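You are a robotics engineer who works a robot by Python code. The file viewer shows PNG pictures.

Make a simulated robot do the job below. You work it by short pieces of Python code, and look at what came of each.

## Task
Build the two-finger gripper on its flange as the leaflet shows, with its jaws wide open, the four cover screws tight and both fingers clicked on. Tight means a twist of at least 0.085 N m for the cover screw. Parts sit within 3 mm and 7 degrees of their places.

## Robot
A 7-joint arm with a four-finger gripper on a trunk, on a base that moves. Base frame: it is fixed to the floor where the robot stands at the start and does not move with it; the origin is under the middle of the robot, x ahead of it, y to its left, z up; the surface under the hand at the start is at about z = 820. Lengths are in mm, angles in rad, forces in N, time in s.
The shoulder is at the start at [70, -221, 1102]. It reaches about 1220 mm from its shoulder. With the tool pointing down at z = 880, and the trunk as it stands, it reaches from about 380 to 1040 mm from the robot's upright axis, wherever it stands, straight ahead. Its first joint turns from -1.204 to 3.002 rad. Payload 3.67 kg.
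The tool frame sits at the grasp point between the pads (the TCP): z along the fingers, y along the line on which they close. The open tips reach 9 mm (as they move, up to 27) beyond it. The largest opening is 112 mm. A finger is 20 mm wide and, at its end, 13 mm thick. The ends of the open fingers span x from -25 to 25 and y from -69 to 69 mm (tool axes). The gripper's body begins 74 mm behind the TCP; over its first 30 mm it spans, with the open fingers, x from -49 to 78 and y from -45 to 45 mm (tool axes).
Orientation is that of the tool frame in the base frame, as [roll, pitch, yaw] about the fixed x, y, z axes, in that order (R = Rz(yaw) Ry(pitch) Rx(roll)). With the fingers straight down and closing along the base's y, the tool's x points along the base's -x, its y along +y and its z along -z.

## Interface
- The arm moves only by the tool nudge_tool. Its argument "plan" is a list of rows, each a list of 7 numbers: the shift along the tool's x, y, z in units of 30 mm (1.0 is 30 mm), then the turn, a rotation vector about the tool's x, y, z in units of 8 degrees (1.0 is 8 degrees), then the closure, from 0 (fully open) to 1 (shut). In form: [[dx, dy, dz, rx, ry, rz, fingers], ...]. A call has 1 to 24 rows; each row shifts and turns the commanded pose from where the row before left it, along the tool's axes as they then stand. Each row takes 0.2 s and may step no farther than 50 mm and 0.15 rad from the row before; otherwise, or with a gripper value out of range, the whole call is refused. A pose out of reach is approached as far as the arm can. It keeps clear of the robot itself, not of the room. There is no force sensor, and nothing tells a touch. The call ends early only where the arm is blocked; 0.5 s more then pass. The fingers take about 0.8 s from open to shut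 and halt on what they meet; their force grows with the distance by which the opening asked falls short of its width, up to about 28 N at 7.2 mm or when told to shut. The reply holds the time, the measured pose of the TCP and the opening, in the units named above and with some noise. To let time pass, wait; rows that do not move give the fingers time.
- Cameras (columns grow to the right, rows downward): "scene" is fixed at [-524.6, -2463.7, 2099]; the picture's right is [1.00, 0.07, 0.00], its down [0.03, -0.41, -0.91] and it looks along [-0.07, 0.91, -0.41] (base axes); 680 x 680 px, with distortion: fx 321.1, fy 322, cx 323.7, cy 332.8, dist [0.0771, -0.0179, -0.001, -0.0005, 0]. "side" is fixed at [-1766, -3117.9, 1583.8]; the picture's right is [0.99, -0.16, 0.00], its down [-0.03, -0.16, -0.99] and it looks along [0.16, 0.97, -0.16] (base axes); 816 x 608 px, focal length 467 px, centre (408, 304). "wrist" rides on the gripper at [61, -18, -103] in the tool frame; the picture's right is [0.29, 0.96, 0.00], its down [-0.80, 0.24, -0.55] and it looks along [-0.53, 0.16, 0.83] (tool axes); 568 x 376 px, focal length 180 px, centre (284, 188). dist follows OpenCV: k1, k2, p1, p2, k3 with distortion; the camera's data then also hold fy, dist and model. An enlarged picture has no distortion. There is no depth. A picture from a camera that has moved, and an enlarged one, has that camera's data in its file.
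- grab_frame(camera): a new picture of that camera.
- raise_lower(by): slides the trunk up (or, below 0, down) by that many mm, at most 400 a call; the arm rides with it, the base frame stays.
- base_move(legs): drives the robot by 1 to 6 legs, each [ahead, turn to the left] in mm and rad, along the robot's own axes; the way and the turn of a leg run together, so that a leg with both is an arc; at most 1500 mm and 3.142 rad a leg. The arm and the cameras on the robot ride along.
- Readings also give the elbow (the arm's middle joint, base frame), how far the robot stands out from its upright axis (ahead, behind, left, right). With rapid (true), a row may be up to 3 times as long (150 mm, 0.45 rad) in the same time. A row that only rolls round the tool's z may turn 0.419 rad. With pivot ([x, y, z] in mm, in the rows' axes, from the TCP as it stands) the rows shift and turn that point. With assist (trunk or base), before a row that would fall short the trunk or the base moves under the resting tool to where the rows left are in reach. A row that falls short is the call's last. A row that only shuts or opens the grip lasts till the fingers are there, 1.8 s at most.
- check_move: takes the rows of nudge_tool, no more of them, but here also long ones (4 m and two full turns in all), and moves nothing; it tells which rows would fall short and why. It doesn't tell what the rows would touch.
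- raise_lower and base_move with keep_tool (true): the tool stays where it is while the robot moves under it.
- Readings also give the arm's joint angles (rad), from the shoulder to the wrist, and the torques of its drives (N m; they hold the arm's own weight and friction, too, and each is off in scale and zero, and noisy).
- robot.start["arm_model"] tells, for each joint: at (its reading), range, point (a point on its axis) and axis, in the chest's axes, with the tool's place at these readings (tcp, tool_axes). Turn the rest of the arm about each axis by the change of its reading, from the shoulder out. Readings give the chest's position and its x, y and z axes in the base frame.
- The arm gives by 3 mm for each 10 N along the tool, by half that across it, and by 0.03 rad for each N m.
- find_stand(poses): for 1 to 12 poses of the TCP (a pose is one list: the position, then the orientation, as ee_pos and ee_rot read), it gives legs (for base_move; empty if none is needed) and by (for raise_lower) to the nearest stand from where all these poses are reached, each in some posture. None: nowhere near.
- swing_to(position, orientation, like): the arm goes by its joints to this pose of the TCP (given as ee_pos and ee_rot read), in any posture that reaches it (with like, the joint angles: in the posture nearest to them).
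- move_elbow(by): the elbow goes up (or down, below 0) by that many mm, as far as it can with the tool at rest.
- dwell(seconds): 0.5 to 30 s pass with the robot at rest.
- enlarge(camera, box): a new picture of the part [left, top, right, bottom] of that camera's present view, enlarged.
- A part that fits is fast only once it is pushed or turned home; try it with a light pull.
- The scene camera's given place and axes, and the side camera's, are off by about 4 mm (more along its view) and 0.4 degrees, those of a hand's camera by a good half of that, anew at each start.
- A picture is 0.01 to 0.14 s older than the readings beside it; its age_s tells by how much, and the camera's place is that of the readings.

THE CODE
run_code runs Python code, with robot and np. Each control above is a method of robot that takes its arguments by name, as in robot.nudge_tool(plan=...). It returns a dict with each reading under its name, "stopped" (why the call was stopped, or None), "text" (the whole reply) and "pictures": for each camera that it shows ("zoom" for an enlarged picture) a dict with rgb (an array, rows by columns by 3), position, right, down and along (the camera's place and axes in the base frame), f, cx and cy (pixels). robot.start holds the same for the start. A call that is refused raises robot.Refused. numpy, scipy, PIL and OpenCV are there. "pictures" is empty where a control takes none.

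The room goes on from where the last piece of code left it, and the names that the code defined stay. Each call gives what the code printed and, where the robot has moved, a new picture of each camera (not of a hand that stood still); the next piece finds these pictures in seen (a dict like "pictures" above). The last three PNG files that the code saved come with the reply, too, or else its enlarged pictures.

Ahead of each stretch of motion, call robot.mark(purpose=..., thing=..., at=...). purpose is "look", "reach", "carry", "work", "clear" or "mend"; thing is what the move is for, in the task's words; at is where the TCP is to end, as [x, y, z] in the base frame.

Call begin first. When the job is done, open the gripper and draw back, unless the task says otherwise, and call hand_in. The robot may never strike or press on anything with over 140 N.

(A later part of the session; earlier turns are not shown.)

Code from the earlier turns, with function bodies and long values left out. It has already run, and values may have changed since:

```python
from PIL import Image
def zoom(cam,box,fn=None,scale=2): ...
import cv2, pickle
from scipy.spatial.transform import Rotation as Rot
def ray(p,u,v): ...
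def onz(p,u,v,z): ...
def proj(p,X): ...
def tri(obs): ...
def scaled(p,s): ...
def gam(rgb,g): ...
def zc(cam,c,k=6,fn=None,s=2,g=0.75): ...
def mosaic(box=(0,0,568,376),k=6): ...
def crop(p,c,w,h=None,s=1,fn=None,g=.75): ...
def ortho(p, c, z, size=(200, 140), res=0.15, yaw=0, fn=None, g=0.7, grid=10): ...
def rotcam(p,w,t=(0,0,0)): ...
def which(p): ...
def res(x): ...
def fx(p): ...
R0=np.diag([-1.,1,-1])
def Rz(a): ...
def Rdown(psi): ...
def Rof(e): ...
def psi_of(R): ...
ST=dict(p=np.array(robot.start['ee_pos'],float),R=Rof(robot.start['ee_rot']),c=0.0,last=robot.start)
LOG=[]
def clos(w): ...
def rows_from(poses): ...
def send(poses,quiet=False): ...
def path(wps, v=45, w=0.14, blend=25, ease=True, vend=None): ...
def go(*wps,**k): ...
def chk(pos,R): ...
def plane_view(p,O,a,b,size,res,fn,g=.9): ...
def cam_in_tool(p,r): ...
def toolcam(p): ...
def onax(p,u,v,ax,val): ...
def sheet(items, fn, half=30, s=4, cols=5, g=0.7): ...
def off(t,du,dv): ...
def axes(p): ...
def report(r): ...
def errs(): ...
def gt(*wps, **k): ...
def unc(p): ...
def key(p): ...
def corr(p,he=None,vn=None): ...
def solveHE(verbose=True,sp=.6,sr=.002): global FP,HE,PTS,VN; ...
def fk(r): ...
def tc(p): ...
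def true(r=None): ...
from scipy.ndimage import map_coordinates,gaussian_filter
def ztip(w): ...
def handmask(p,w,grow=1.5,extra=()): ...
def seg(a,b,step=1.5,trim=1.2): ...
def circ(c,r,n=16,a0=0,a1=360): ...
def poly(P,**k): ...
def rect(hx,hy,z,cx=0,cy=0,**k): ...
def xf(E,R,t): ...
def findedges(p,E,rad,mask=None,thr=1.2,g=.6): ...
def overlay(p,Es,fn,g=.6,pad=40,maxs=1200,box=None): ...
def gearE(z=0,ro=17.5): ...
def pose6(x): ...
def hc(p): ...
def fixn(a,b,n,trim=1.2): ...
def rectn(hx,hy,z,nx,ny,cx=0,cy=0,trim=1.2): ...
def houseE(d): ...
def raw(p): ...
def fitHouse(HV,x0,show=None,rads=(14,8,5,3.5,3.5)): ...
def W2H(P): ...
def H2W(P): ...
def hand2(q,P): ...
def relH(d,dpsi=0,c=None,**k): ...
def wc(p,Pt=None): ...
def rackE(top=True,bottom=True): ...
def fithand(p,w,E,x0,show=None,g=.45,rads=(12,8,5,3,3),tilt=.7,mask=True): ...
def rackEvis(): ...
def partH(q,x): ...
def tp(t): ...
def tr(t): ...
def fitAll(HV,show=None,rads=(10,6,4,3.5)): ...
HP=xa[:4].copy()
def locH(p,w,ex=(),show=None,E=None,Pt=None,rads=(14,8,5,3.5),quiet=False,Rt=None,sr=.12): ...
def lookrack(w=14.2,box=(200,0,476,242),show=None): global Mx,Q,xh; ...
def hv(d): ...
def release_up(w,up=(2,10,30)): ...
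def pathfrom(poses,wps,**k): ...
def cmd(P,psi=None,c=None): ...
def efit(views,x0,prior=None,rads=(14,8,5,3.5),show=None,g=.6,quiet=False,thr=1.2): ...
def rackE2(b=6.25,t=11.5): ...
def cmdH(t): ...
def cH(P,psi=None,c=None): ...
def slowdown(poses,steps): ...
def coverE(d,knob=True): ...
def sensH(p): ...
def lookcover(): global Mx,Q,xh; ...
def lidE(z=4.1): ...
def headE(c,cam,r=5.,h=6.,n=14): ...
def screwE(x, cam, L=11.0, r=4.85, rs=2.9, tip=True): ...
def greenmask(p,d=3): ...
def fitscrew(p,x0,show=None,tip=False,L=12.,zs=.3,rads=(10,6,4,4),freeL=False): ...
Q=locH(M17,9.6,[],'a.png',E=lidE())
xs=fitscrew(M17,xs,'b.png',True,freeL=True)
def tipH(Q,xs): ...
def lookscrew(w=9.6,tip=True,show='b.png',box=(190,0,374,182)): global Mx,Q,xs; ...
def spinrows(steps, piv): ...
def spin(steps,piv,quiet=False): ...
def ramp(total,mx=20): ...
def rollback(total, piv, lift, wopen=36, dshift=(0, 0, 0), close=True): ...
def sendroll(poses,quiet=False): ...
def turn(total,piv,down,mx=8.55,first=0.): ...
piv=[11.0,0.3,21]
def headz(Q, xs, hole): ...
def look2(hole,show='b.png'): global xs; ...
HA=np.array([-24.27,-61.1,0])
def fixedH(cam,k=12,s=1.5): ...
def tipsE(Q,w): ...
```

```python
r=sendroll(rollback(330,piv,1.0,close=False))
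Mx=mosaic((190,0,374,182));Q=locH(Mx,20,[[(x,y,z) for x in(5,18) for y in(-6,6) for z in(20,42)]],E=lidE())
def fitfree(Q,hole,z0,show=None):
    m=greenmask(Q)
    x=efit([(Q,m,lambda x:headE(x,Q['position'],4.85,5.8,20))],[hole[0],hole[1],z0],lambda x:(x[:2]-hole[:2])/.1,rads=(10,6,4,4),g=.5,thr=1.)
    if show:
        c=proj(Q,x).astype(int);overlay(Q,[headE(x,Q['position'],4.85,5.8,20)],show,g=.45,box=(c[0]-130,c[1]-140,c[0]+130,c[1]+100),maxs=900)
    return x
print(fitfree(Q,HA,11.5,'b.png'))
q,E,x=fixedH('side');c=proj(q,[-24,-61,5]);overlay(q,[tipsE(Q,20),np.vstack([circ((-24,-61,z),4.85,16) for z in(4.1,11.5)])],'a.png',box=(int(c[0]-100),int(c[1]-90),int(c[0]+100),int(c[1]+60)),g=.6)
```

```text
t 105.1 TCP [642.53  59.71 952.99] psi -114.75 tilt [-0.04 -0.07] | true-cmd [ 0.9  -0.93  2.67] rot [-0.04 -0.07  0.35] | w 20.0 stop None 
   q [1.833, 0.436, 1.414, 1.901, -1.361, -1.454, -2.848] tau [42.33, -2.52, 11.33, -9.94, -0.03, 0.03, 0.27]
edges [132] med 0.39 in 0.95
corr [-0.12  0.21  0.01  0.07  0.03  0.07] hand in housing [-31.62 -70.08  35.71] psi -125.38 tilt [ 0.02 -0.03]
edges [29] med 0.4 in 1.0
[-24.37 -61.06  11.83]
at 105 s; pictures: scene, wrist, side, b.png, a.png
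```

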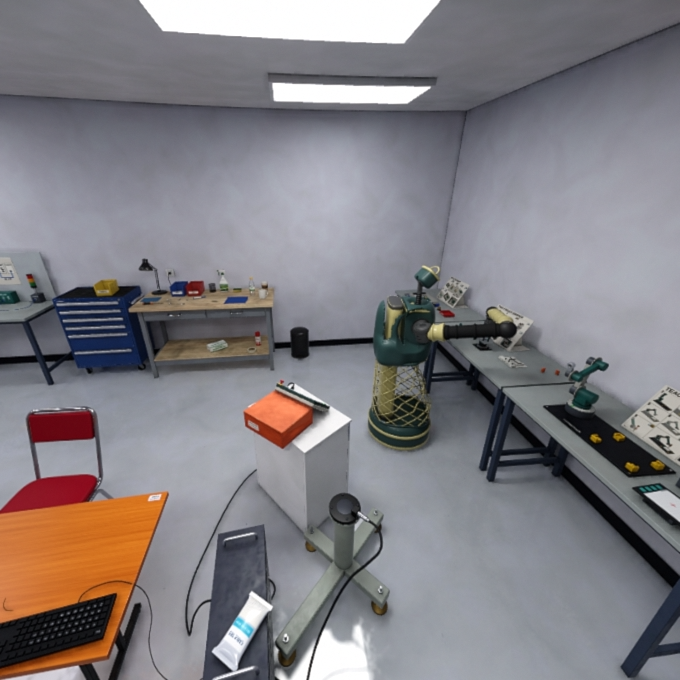

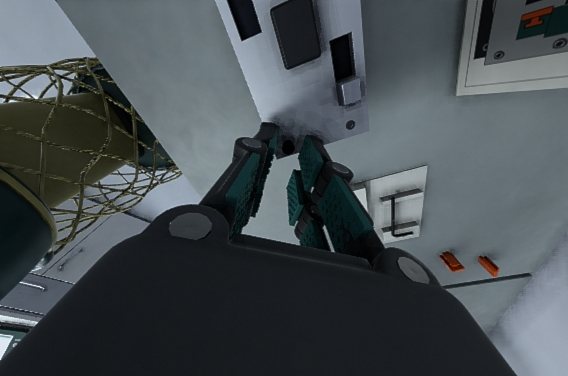

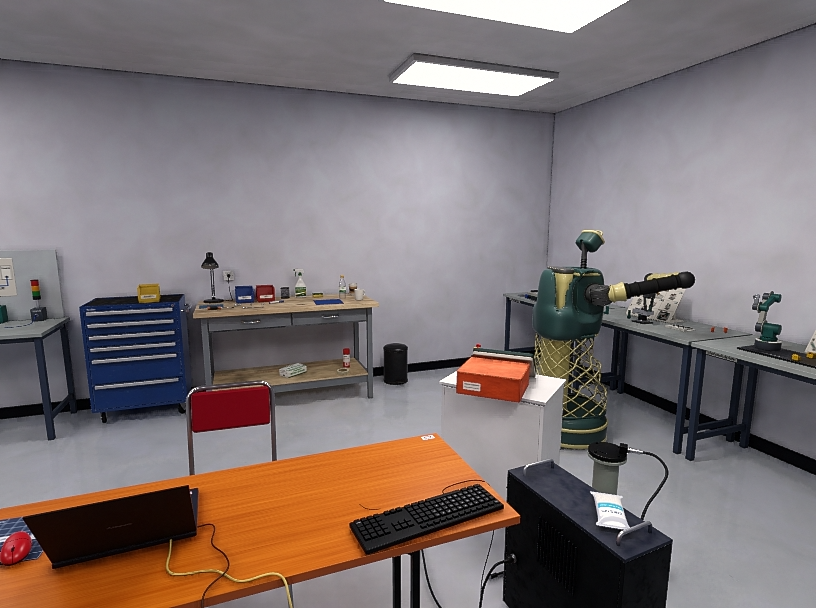

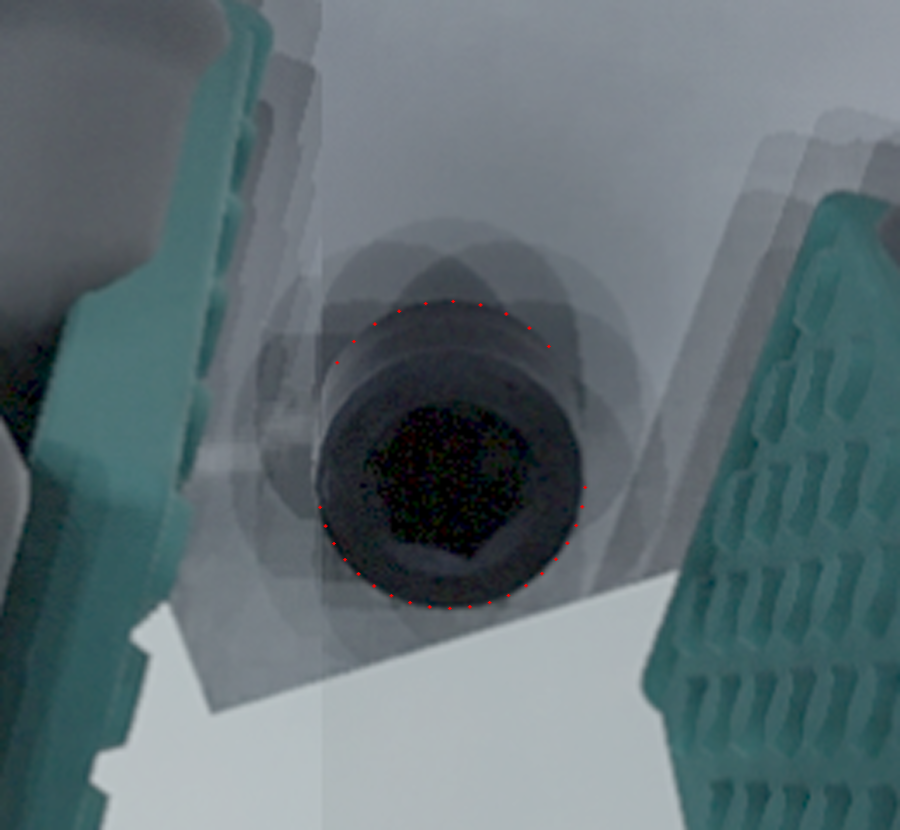

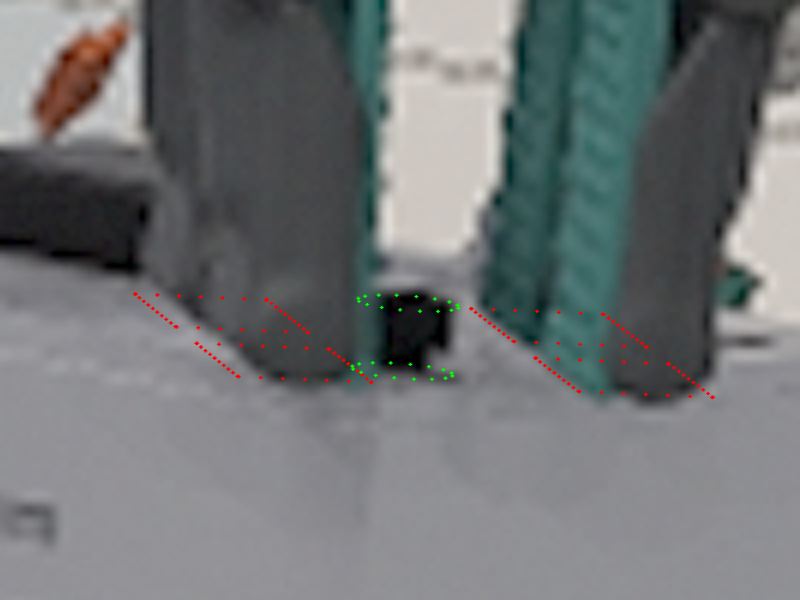

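```python
ROWS=[]
def qrows(poses):
    p,R=ST['p'].copy(),ST['R'].copy();rows=[];last=ST['p']
    for q,Qm,c in poses:
        d=np.round(R.T@(q-p)/30,2);w=np.round(Rot.from_matrix(R.T@Qm).as_rotvec()/np.radians(8),2)
        if np.allclose(q,last,atol=1e-9) and len(rows): d*=0;w[:2]=0
        last=q
        rows.append([float(x)+0. for x in np.r_[d,w]]+[float(round(c,3))])
        p=p+R@d*30;R=R@Rot.from_rotvec(w*np.radians(8)).as_matrix()
    return rows,p,R
def send(poses,quiet=False):
    n=int(np.ceil(len(poses)/24));m=int(np.ceil(len(poses)/n)) if n>1 and len(poses)%24<6 else 24
    for i in range(0,len(poses),m):
        ch=poses[i:i+m];rows,p,R=qrows(ch)
        r=robot.nudge_tool(plan=rows);ROWS.append(rows)
        ST['p'],ST['R'],ST['c'],ST['last']=p,R,ch[-1][2],r
        LOG.append(dict(p=p.copy(),R=R.copy(),c=ST['c'],r={k:v for k,v in r.items() if k!='pictures'}))
        if r['stopped']:
            print('STOPPED',r['text']);break
    if not quiet: report(r)
    return r
sendroll=send
def spinrows(steps,piv):
    p,R=ST['p'].copy(),ST['R'].copy();rows=[];piv=np.array(piv,float);ea=ez=0
    for a,dz,c in steps:
        qa=round((a+ea)/8,2);ea+=a-qa*8;qz=round((dz+ez)/30,2);ez+=dz-qz*30
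        rows.append([0.,0.,float(qz),0.,0.,float(qa),float(c)])
        P=p+R@piv+R@[0,0,qz*30];R=R@Rz(qa*8);p=P-R@piv
    return rows,p,R
def inhand(Q,P): return R0@Q['Rt'].T@(np.asarray(P,float)-Q['Pt'])
def regrip(Q,S,gx,depth=5.0):
    # from open fingers: put the head at hand x=-gx, tips depth under its top, shut
    h=inhand(Q,S);d=h-np.array([-gx,0.3,-(26.1-depth)]);print('screw in hand',h,'shift',d)
    dw=ST['R']@R0@d;p0=ST['p'].copy();Rr=ST['R']
    return send([(p0+dw*.6,Rr,ST['c']),(p0+dw,Rr,ST['c']),(p0+dw,Rr,clos(16)),(p0+dw,Rr,1.0)])
HA=np.array([-24.33,-61.08,0])
r=regrip(Q,[HA[0],HA[1],11.8],11.1,4.9)
xs[:3]=[-11.1,.3,-21.2];look2(HA,None)
piv=[11.1,0.3,21]
r=turn(330,piv,0.9,mx=8.5,first=0.3)
look2(HA)
```

```text
screw in hand [-11.54   0.73 -23.91] shift [-0.44  0.43 -2.71]
t 106.2 TCP [643.58  60.17 950.4 ] psi -114.84 tilt [-0.02 -0.06] | true-cmd [ 1.55 -0.6   2.78] rot [-0.02 -0.06  0.26] | w 10.0 stop None 
   q [1.831, 0.435, 1.41, 1.899, -1.365, -1.45, -2.847] tau [42.54, -2.32, 11.18, -8.9, 0.14, 0.07, 0.26]
edges [12] med 0.39 in 1.0
hand [-30.87 -69.62  32.95] psi -125.5 screw in hand [-10.7    0.27 -21.19   0.     0.01  12.3 ] head [-24.45 -61.04  11.77] tip [-24.45 -61.02  -6.53]
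head top by sight line 11.75 (miss 0.12) grip depth 4.90
t 110.8 TCP [651.42  81.25 949.28] psi 75.38 tilt [0.17 0.34] | true-cmd [ 1.3  -0.11  2.56] rot [0.17 0.34 0.08] | w 10.0 stop None 
   q [2.026, 0.339, 1.175, 1.854, -1.197, -1.246, 0.049] tau [42.13, -1.0, 9.7, -14.05, -0.75, 0.2, 0.23]
t 115.1 TCP [649.06  59.02 949.2 ] psi -84.64 tilt [-0.05  0.02] | true-cmd [ 1.4  -0.59  2.78] rot [-0.05  0.02  0.46] | w 10.0 stop None 
   q [2.36, 0.161, 0.766, 1.887, -0.819, -0.895, 2.59] tau [38.71, 2.04, 4.8, -18.98, -0.58, 0.12, 0.22]
edges [9] med 0.34 in 1.0
hand [-25.58 -71.82  31.68] psi -95.2 screw in hand [-10.68   0.35 -21.15   0.     0.01  12.3 ] head [-24.28 -61.22  10.52] tip [-24.3  -61.22  -7.78]
head top by sight line 10.88 (miss 0.01) grip depth 5.30
at 115 s; pictures: scene, wrist, side, b.png
```

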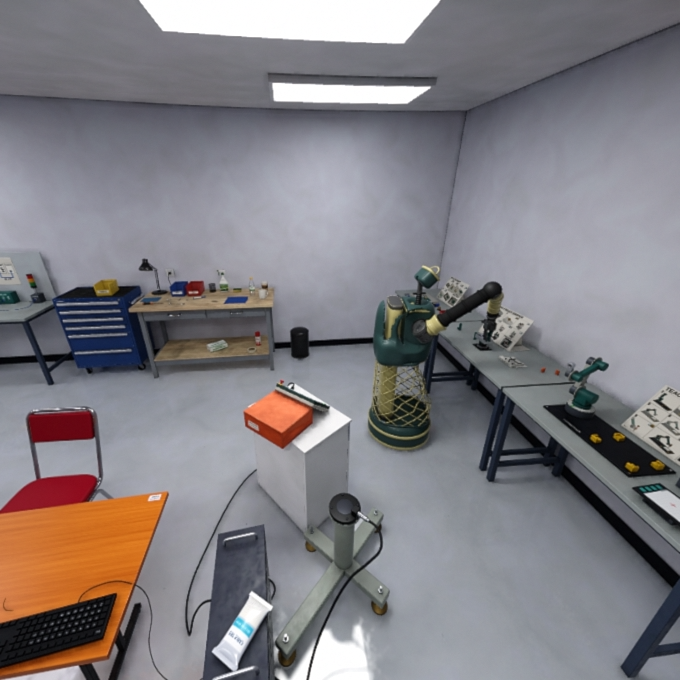

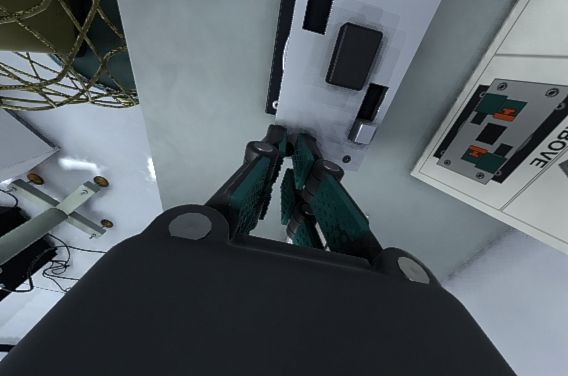

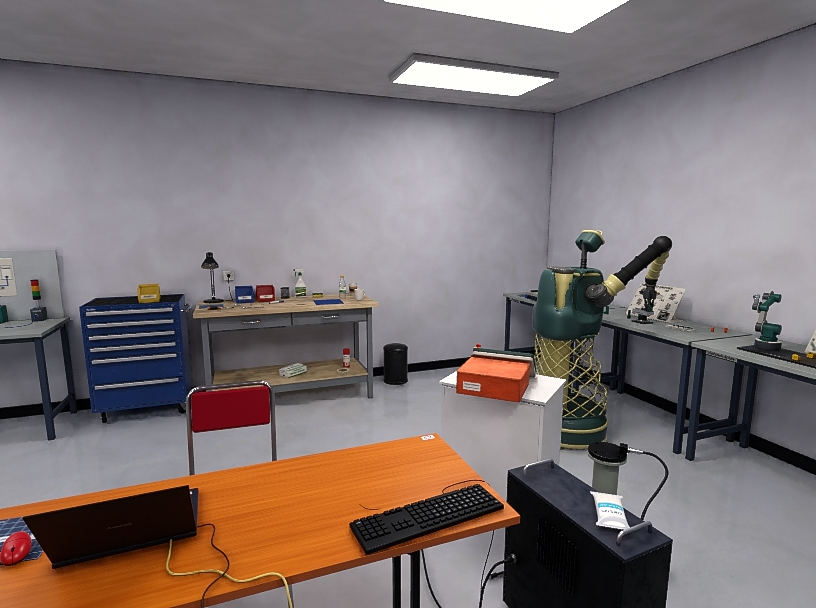

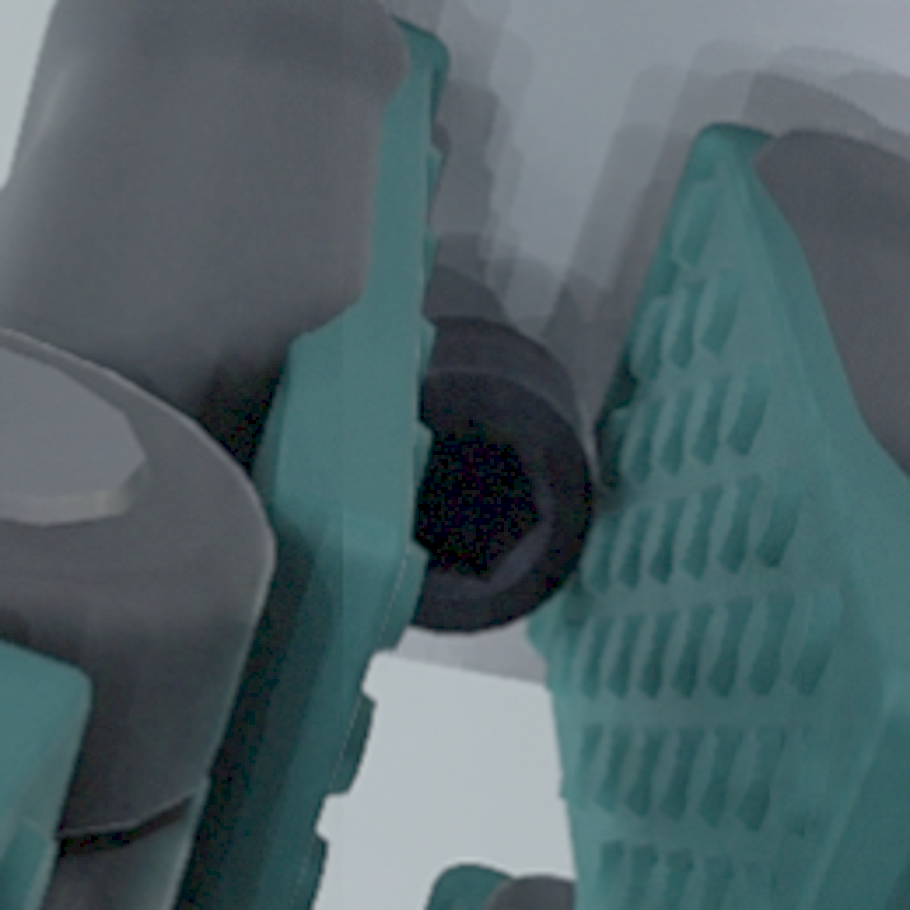

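```python
def rollback(total,piv,lift,wopen=36,dshift=(0,0,0),close=True,up=1.5):
    p,R=ST['p'].copy(),ST['R'].copy();piv=np.array(piv,float)
    P=p+R@piv+np.array(dshift,float);Rn=R@Rz(-total);pn=P-Rn@piv+[0,0,lift]
    p1=p+[0,0,lift+up];c=clos(wopen)
    poses=[(p+[0,0,max(lift,0)*.7],R,clos(18)),(p1,R@Rz(-3),c)]
    a=3+np.cumsum(ramp(total-3-7,23.5))
    poses+=[(p1,R@Rz(-t),c) for t in a]
    poses+=[((p1+3*pn)/4,R@Rz(-(total-1.5)),clos(wopen-6)),(pn,Rn,clos(20))]
    if close:poses+=[(pn,Rn,1.0)]
    return poses
def hexang(p,c,af=5.4,dz=.6,show=None):
    # angle of the socket's corners (mod 60) in p's frame; c = head top centre in that frame
    im=cv2.GaussianBlur(p['rgb'].astype(np.float32).mean(2),(0,0),1.2);m=greenmask(p,2);best=[]
    for a in np.arange(0,60,1.):
        sc=[]
        for dx in(-.2,0,.2):
          for dy in(-.2,0,.2):
            n=np.radians(a+30+60*np.arange(6))[:,None];t=np.linspace(-1.35,1.35,9)[None]
            def S(r):
                X=np.stack([c[0]+dx+r*np.cos(n)-t*np.sin(n),c[1]+dy+r*np.sin(n)+t*np.cos(n),np.full((6,9),c[2]-dz)],-1);U=proj(p,X)-.5
                return map_coordinates(im,[U[...,1],U[...,0]],order=1),map_coordinates(m.astype(float),[U[...,1],U[...,0]],order=0)
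            o,mo=S(af/2+.16);i,_=S(af/2-.16);sc.append(((o-i)*(mo<.5)).sum())
        best.append(max(sc))
    best=np.array(best);b=np.convolve(np.r_[best[-3:],best,best[:3]],np.ones(7)/7,'valid');k=int(np.argmax(b))
    return k,round(float(b.max()/max(b.min(),1)),2)
def look3(hole,show='b.png'):
    z=look2(hole,show);a=hexang(hc(Mx),xs[:3]);print('socket angle in hand',a,'in housing',round((a[0]+psi_of(Q['Rt']))%60,1));return z
print(hexang(hc(Mx),xs[:3]))
r=send(rollback(330,piv,0.0))
look3(HA,'a.png')
r=turn(240,piv,0.3,mx=8.5)
look3(HA)
```

```text
(35, 1.57)
t 120.1 TCP [643.52  59.28 949.16] psi -114.81 tilt [0.1  0.08] | true-cmd [ 1.44 -1.54  2.75] rot [0.1  0.08 0.29] | w 9.7 stop None 
   q [1.833, 0.436, 1.407, 1.899, -1.36, -1.447, -2.85] tau [42.37, -1.99, 10.77, -12.17, -0.99, -0.28, 0.25]
edges [11] med 0.34 in 1.0
hand [-30.88 -69.91  31.84] psi -125.5 screw in hand [-10.84   0.24 -21.15  -0.01   0.    12.3 ] head [-24.43 -61.13  10.72] tip [-24.46 -61.04  -7.58]
head top by sight line 10.90 (miss 0.09) grip depth 5.15
socket angle in hand (10, 1.61) in housing 4.5
t 123.5 TCP [641.66  78.29 948.95] psi 124.96 tilt [-0.15  0.22] | true-cmd [ 0.64 -1.77  2.83] rot [-0.15  0.22  0.46] | w 9.7 stop None 
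   q [1.962, 0.367, 1.258, 1.876, -1.26, -1.318, -0.771] tau [41.76, -2.55, 10.3, -14.08, -0.77, 0.27, 0.28]
t 126.8 TCP [659.26  70.78 948.41] psi 5.40 tilt [ 0.   -0.02] | true-cmd [ 1.12 -0.61  2.29] rot [ 0.   -0.02  0.5 ] | w 9.7 stop None 
   q [2.15, 0.293, 1.023, 1.848, -1.084, -1.122, 1.19] tau [41.08, -1.42, 7.78, -15.36, -0.27, -0.31, 0.35]
edges [8] med 0.07 in 1.0
hand [-13.23 -62.06  31.34] psi -5.2 screw in hand [-11.14   0.27 -21.15  -0.01  -0.    12.3 ] head [-24.3  -60.75  10.18] tip [-24.3  -60.74  -8.12]
head top by sight line 10.47 (miss 0.31) grip depth 5.24
socket angle in hand (9, 1.69) in housing 3.8
at 127 s; pictures: scene, wrist, side, a.png, b.png
```

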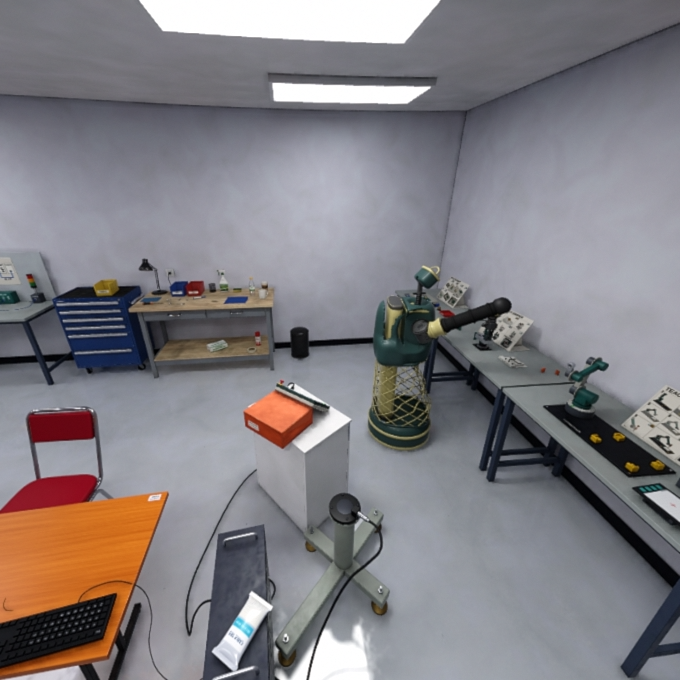

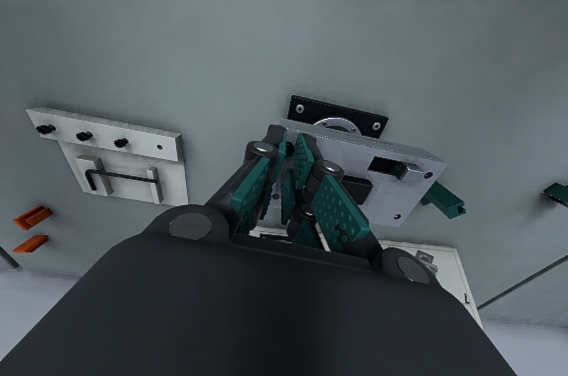

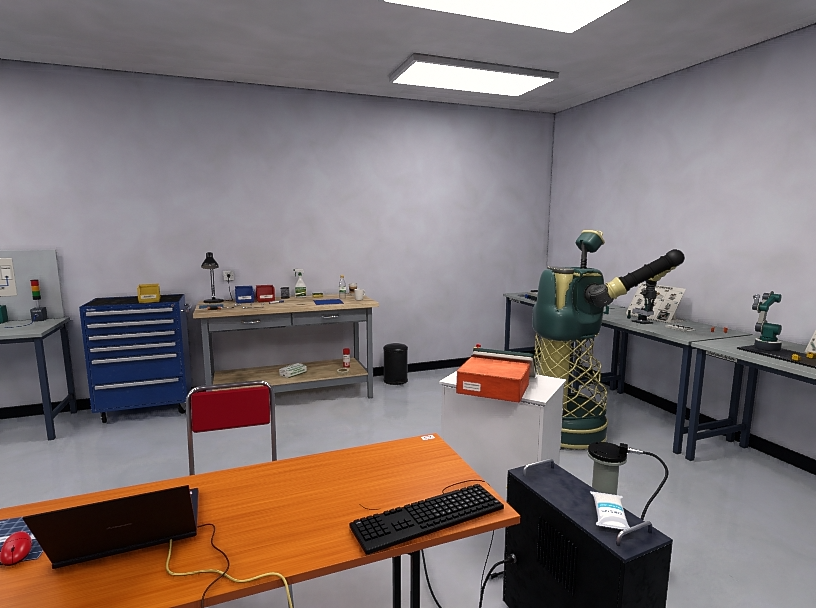

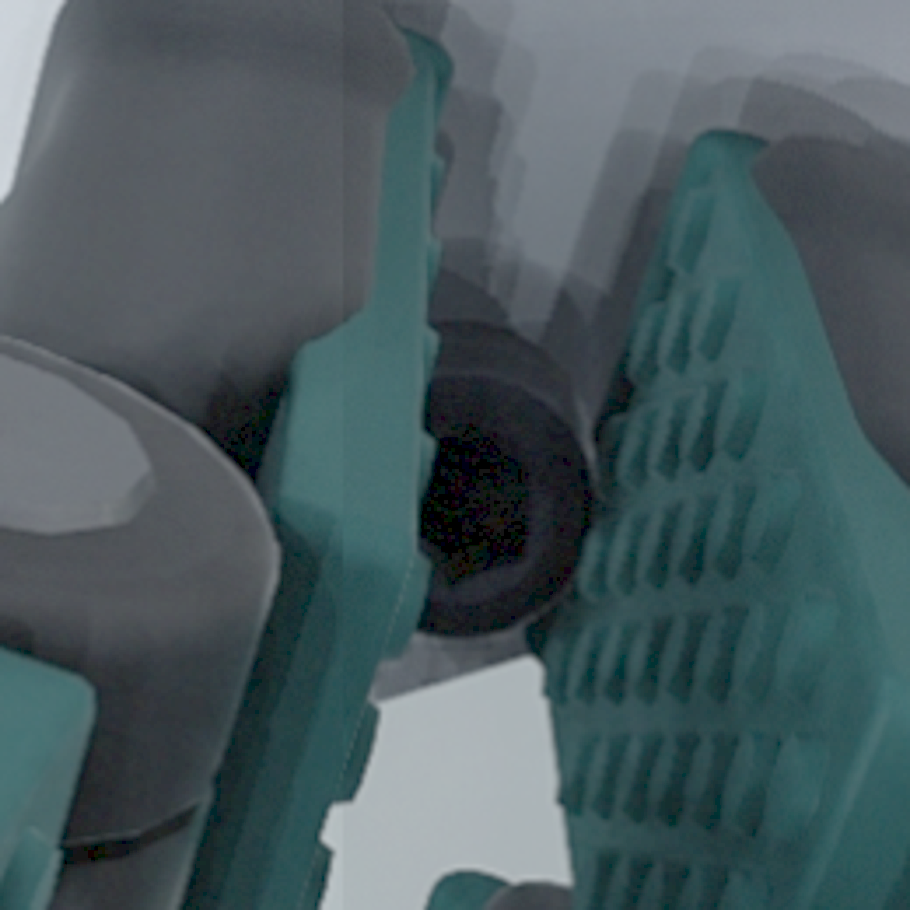

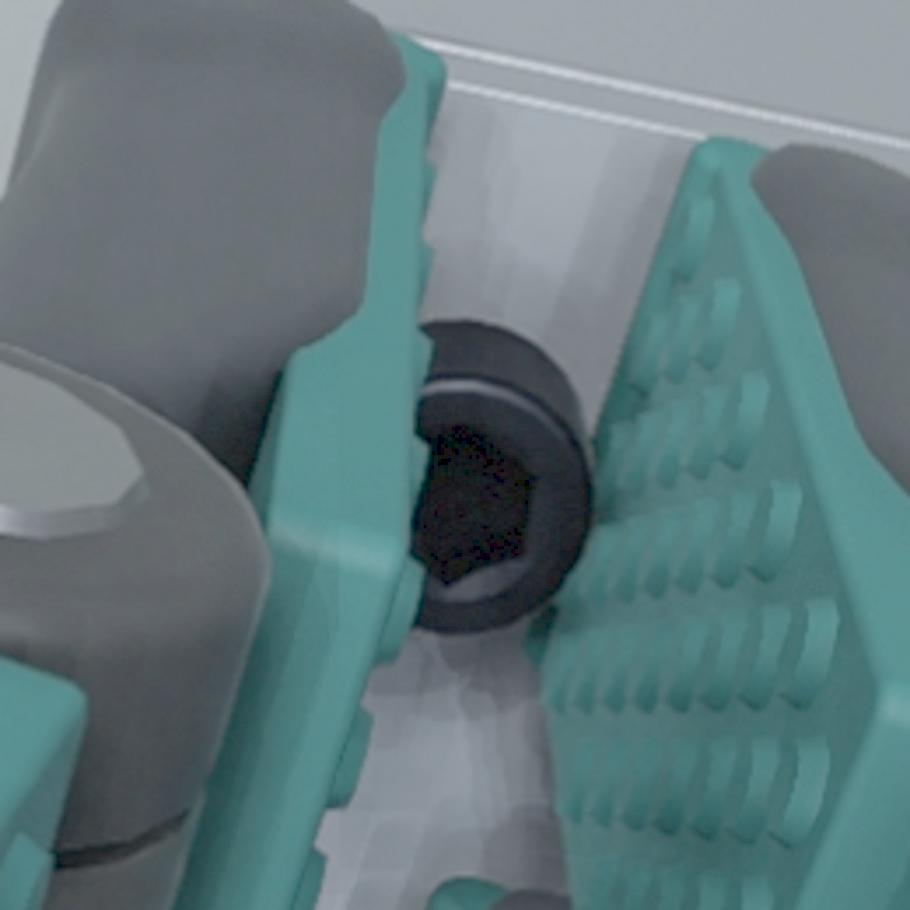

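```python
MZ=mosaic((270,110,454,232))
Image.fromarray(gam(MZ['rgb'],.7)).save('a.png')
Qz=locH(MZ,9.7,[],None,E=lidE())
overlay(Qz,[lidE(),np.vstack([fixn((-37,-70,0),(-37,70,0),60),fixn((-37,-70,-28),(-37,70,-28),60)]+[circ((24.05,61,0),3.65,20)])],'b.png',box=(500,60,1104,732),g=.7)
```

```text
edges [123] med 0.24 in 0.92
corr [-0.07  0.48 -0.05 -0.03  0.03  0.1 ] hand in housing [-13.16 -62.07  31.08] psi -5.19 tilt [-0.03  0.01]
at 127 s; pictures: a.png, b.png
```

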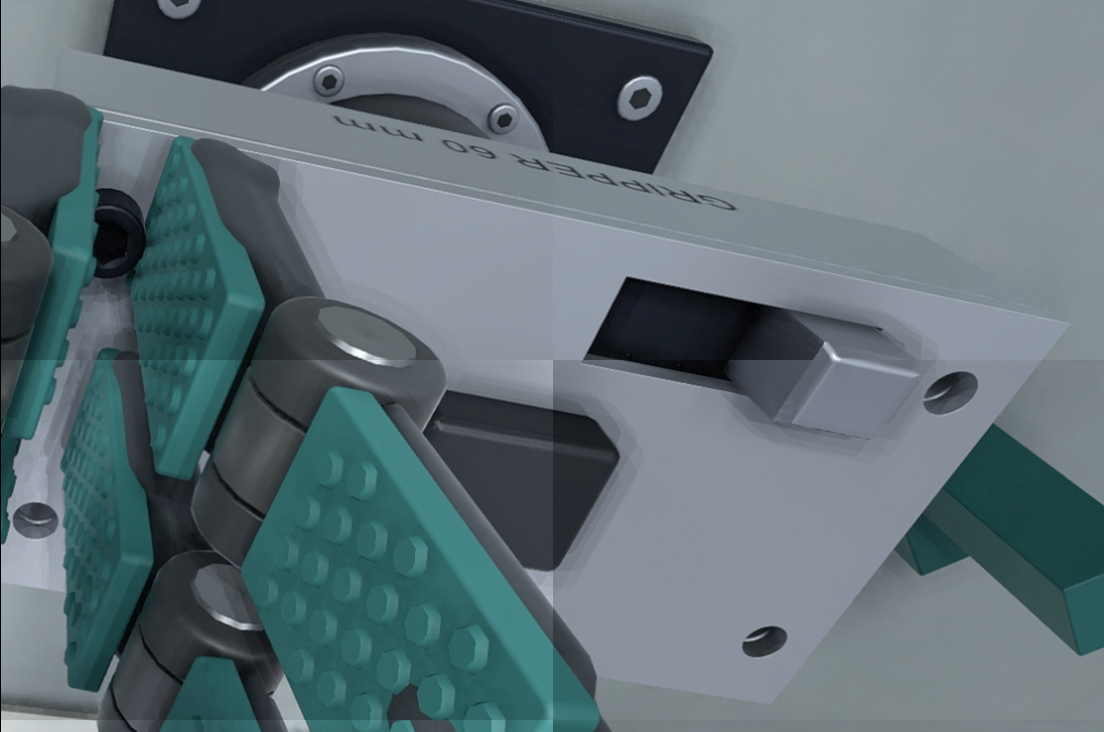

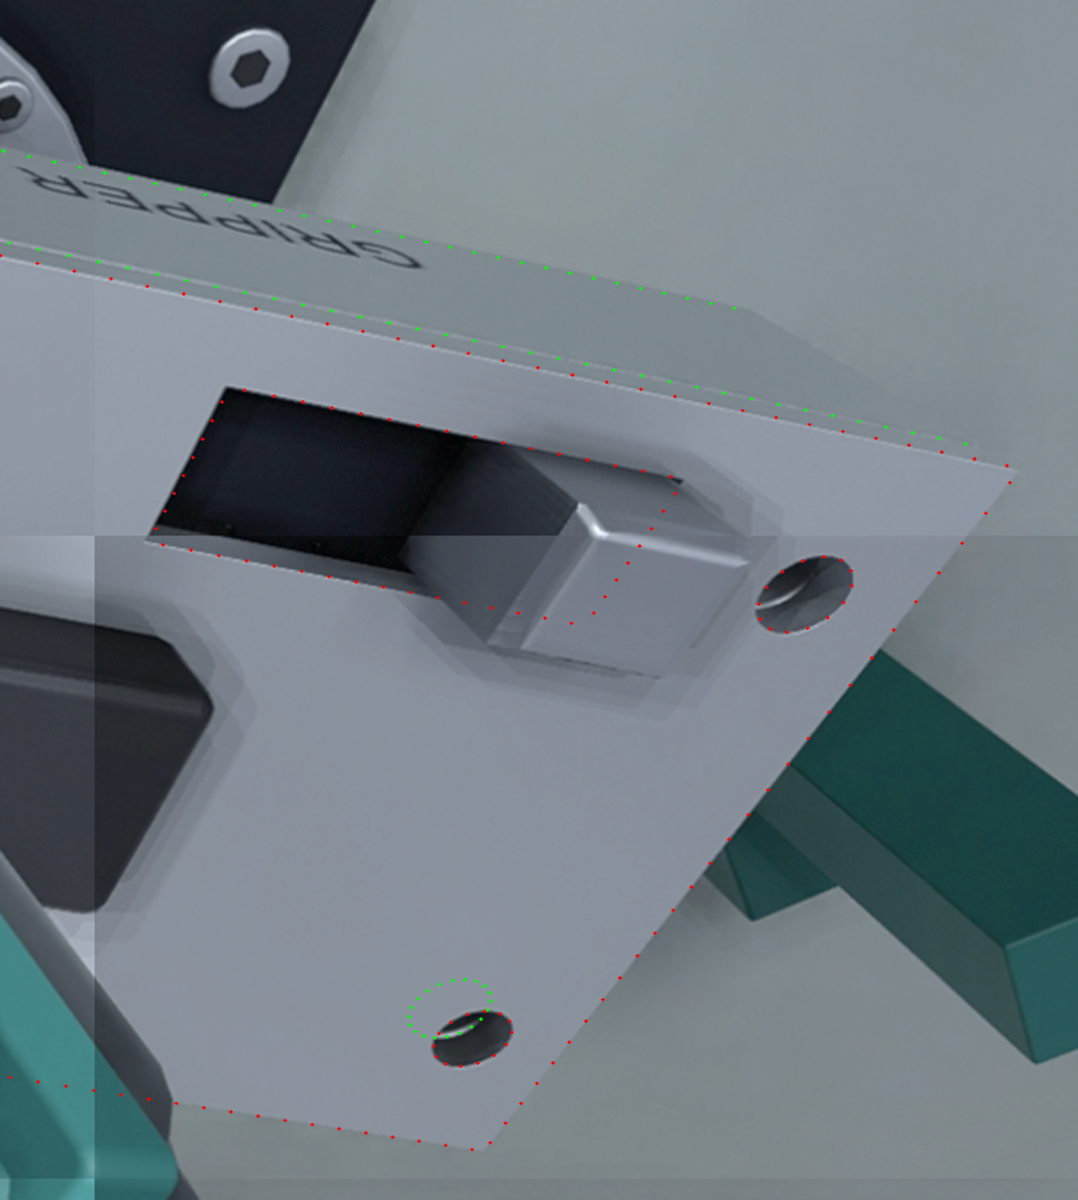

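```python
def tau7(n=3):
    v=[ST['last']['joint torques'][6]]+[robot.dwell(seconds=.5)['joint torques'][6] for i in range(n)]
    print('tau7',v,'mean %.3f'%np.mean(v));return np.mean(v)
print([(round(L['r']['time_s']),L['r']['joint torques'][6]) for L in LOG])
r=turn(50,piv,0,mx=8.5)
look3(HA)
```

```text
[(4, 0.17), (5, 0.17), (7, 0.18), (9, 0.17), (10, 0.2), (11, 0.19), (13, 0.13), (17, 0.22), (19, 0.2), (21, 0.19), (22, 0.16), (23, 0.26), (24, 0.29), (26, 0.19), (29, 0.3), (31, 0.25), (35, 0.23), (36, 0.28), (38, 0.23), (41, 0.22), (42, 0.25), (47, 0.16), (48, 0.16), (49, 0.2), (50, 0.08), (51, 0.14), (52, 0.21), (54, 0.24), (56, 0.22), (61, 0.23), (62, 0.3), (63, 0.16), (68, 0.09), (69, 0.19), (73, 0.2), (78, 0.21), (82, 0.17), (86, 0.12), (91, 0.17), (96, 0.23), (100, 0.23), (105, 0.27), (106, 0.26), (111, 0.23), (115, 0.22), (120, 0.25), (124, 0.28), (127, 0.35)]
t 128.7 TCP [655.97  61.94 948.66] psi -44.60 tilt [0.03 0.01] | true-cmd [ 1.28 -0.73  2.55] rot [0.03 0.01 0.5 ] | w 9.7 stop None 
   q [2.262, 0.236, 0.883, 1.866, -0.958, -1.002, 1.983] tau [38.97, 0.4, 6.87, -17.54, -0.06, 0.29, 0.27]
edges [8] med 0.11 in 1.0
hand [-18.13 -70.15  31.41] psi -55.2 screw in hand [-11.27   0.24 -21.16  -0.01  -0.    12.3 ] head [-24.37 -60.73  10.26] tip [-24.38 -60.72  -8.04]
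head top by sight line 9.69 (miss 0.26) grip depth 4.38
socket angle in hand (10, 1.56) in housing 14.8
at 129 s; pictures: scene, wrist, side, b.png
```

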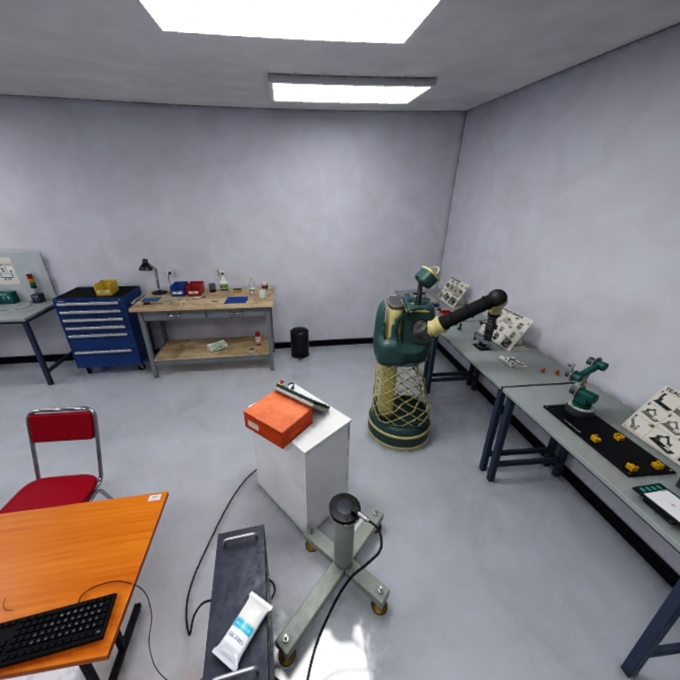

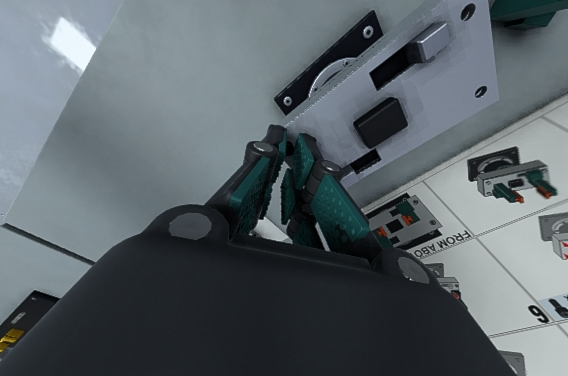

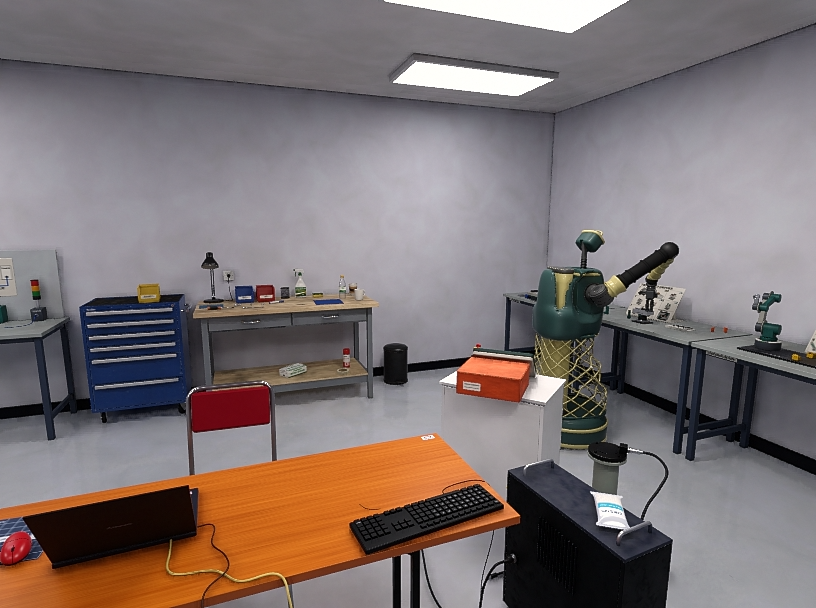

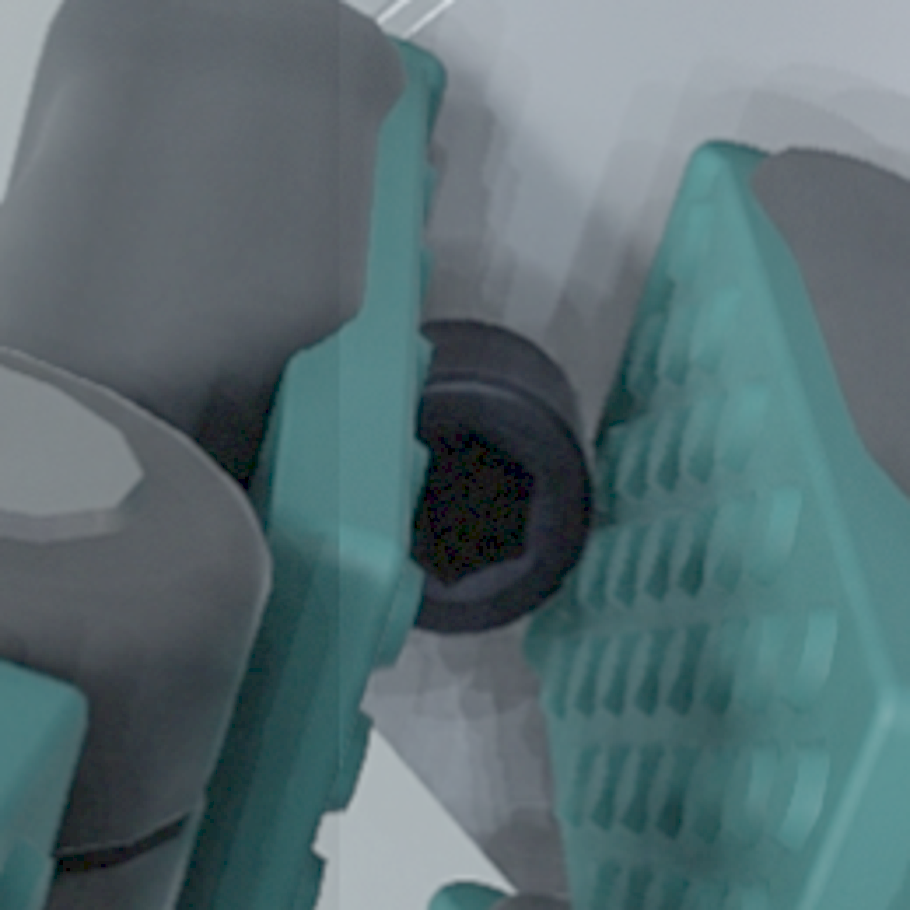

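```python
r=turn(45,piv,0,mx=8.5)
look3(HA)
```

```text
t 130.4 TCP [648.13  58.2  948.49] psi -89.58 tilt [-0.01  0.02] | true-cmd [ 1.4  -1.44  2.38] rot [-0.01  0.02  0.56] | w 9.7 stop None 
   q [2.374, 0.147, 0.749, 1.888, -0.794, -0.88, 2.66] tau [36.69, 2.61, 4.99, -17.02, 0.19, 0.29, 0.24]
edges [8] med 0.1 in 1.0
hand [-26.51 -71.77  31.39] psi -100.2 screw in hand [-11.35   0.21 -21.17  -0.02  -0.    12.3 ] head [-24.31 -60.61  10.23] tip [-24.33 -60.58  -8.07]
head top by sight line 9.08 (miss 0.10) grip depth 3.79
socket angle in hand (14, 1.49) in housing 33.8
at 130 s; pictures: scene, wrist, side, b.png
```

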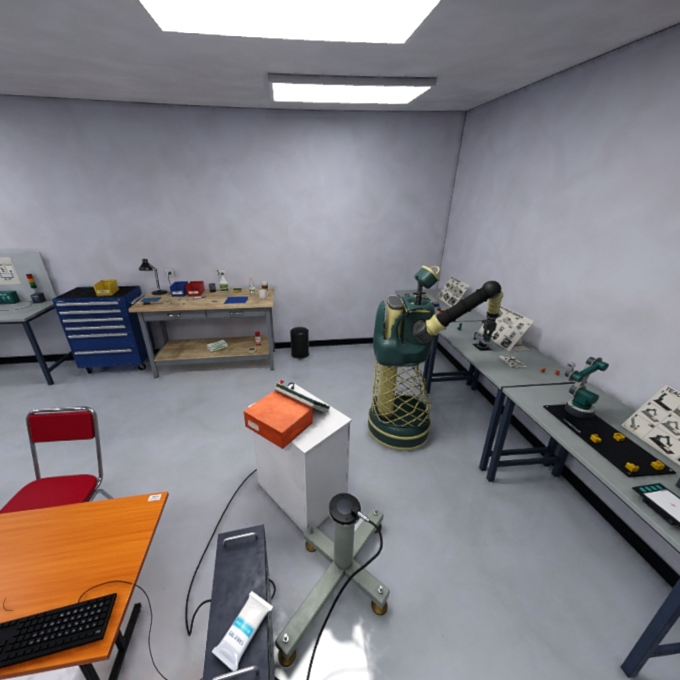

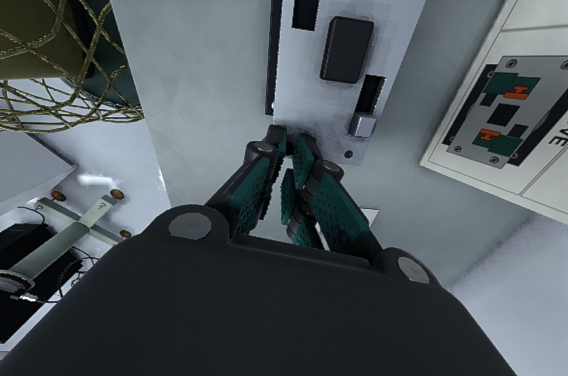

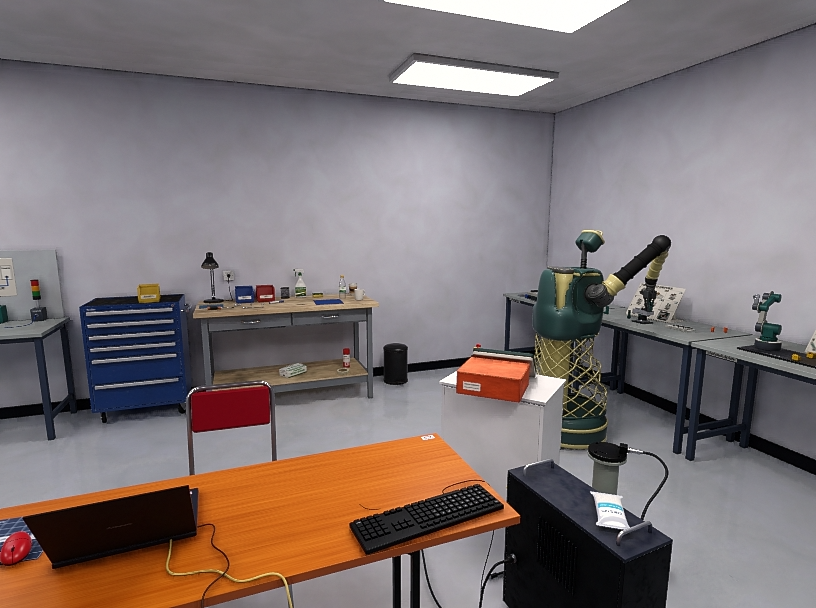

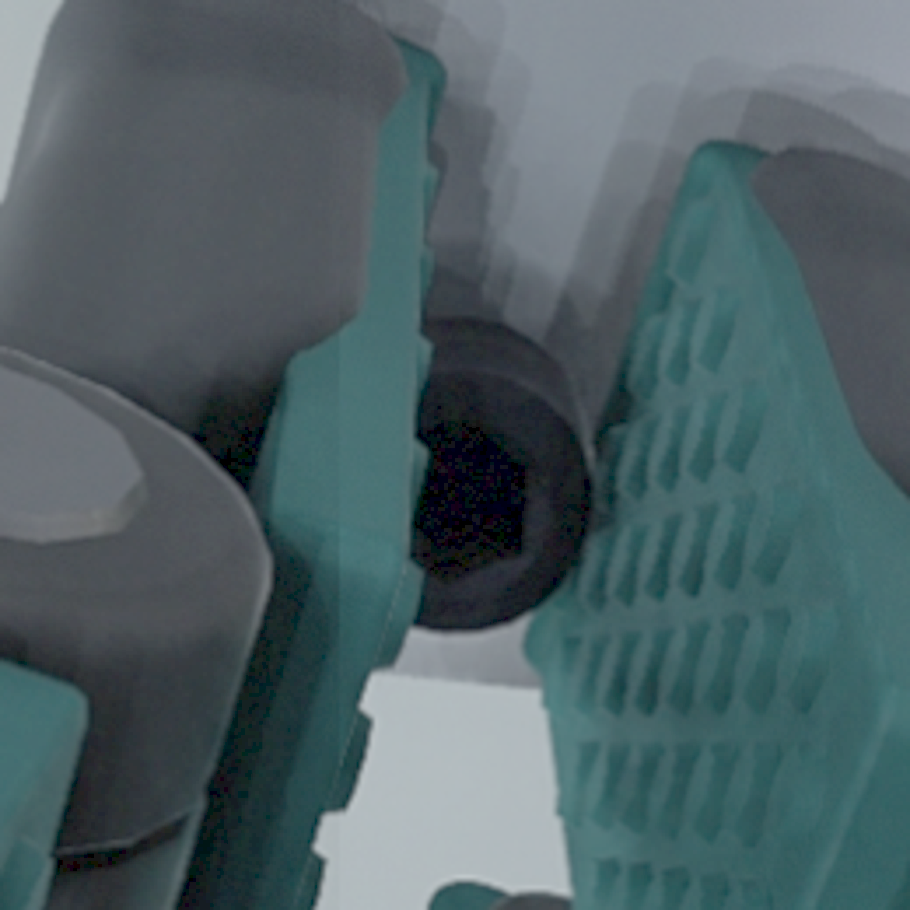

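```python
def swingback(total,piv,w=15,lift=0.6,dz=0.):
    A=ramp(total,8.5);n=len(A)
    st=[(0,-lift,clos(w))]+[(-a,(lift+dz if k==n-1 else 0),clos(w)) for k,a in enumerate(A)]+[(0,0,1.0)]
    return st
r=spin(swingback(100,piv),piv)
look3(HA,'a.png')
r=turn(40,piv,0,mx=8.5)
look3(HA)
```

```text
t 134.4 TCP [659.6  72.4 948.6] psi 10.07 tilt [0.23 0.03] | true-cmd [1.55 0.06 2.48] rot [0.23 0.03 0.21] | w 9.9 stop None 
   q [2.142, 0.297, 1.03, 1.847, -1.091, -1.126, 1.112] tau [39.89, -0.29, 7.42, -14.61, -0.26, -0.82, 0.17]
edges [10] med 0.07 in 1.0
hand [-12.16 -61.21  31.27] psi -0.6 screw in hand [-12.22   0.24 -21.18  -0.01  -0.    12.3 ] head [-24.36 -60.77  10.08] tip [-24.35 -60.71  -8.22]
head top by sight line 10.28 (miss 0.30) grip depth 5.11
socket angle in hand (30, 1.65) in housing 29.4
t 136.2 TCP [658.63  63.41 948.71] psi -29.62 tilt [-0.01  0.06] | true-cmd [ 2.12 -1.5   2.6 ] rot [-0.01  0.06  0.52] | w 9.9 stop None 
   q [2.222, 0.26, 0.932, 1.859, -1.007, -1.045, 1.751] tau [38.44, -1.67, 7.02, -13.75, 0.43, -0.31, 0.36]
edges [11] med 0.05 in 1.0
hand [-15.21 -69.    31.49] psi -40.2 screw in hand [-12.26   0.23 -21.2   -0.01  -0.    12.3 ] head [-24.45 -60.9   10.31] tip [-24.47 -60.88  -7.99]
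head top by sight line 9.88 (miss 0.13) grip depth 4.48
socket angle in hand (29, 1.61) in housing 48.8
at 136 s; pictures: scene, wrist, side, a.png, b.png
```

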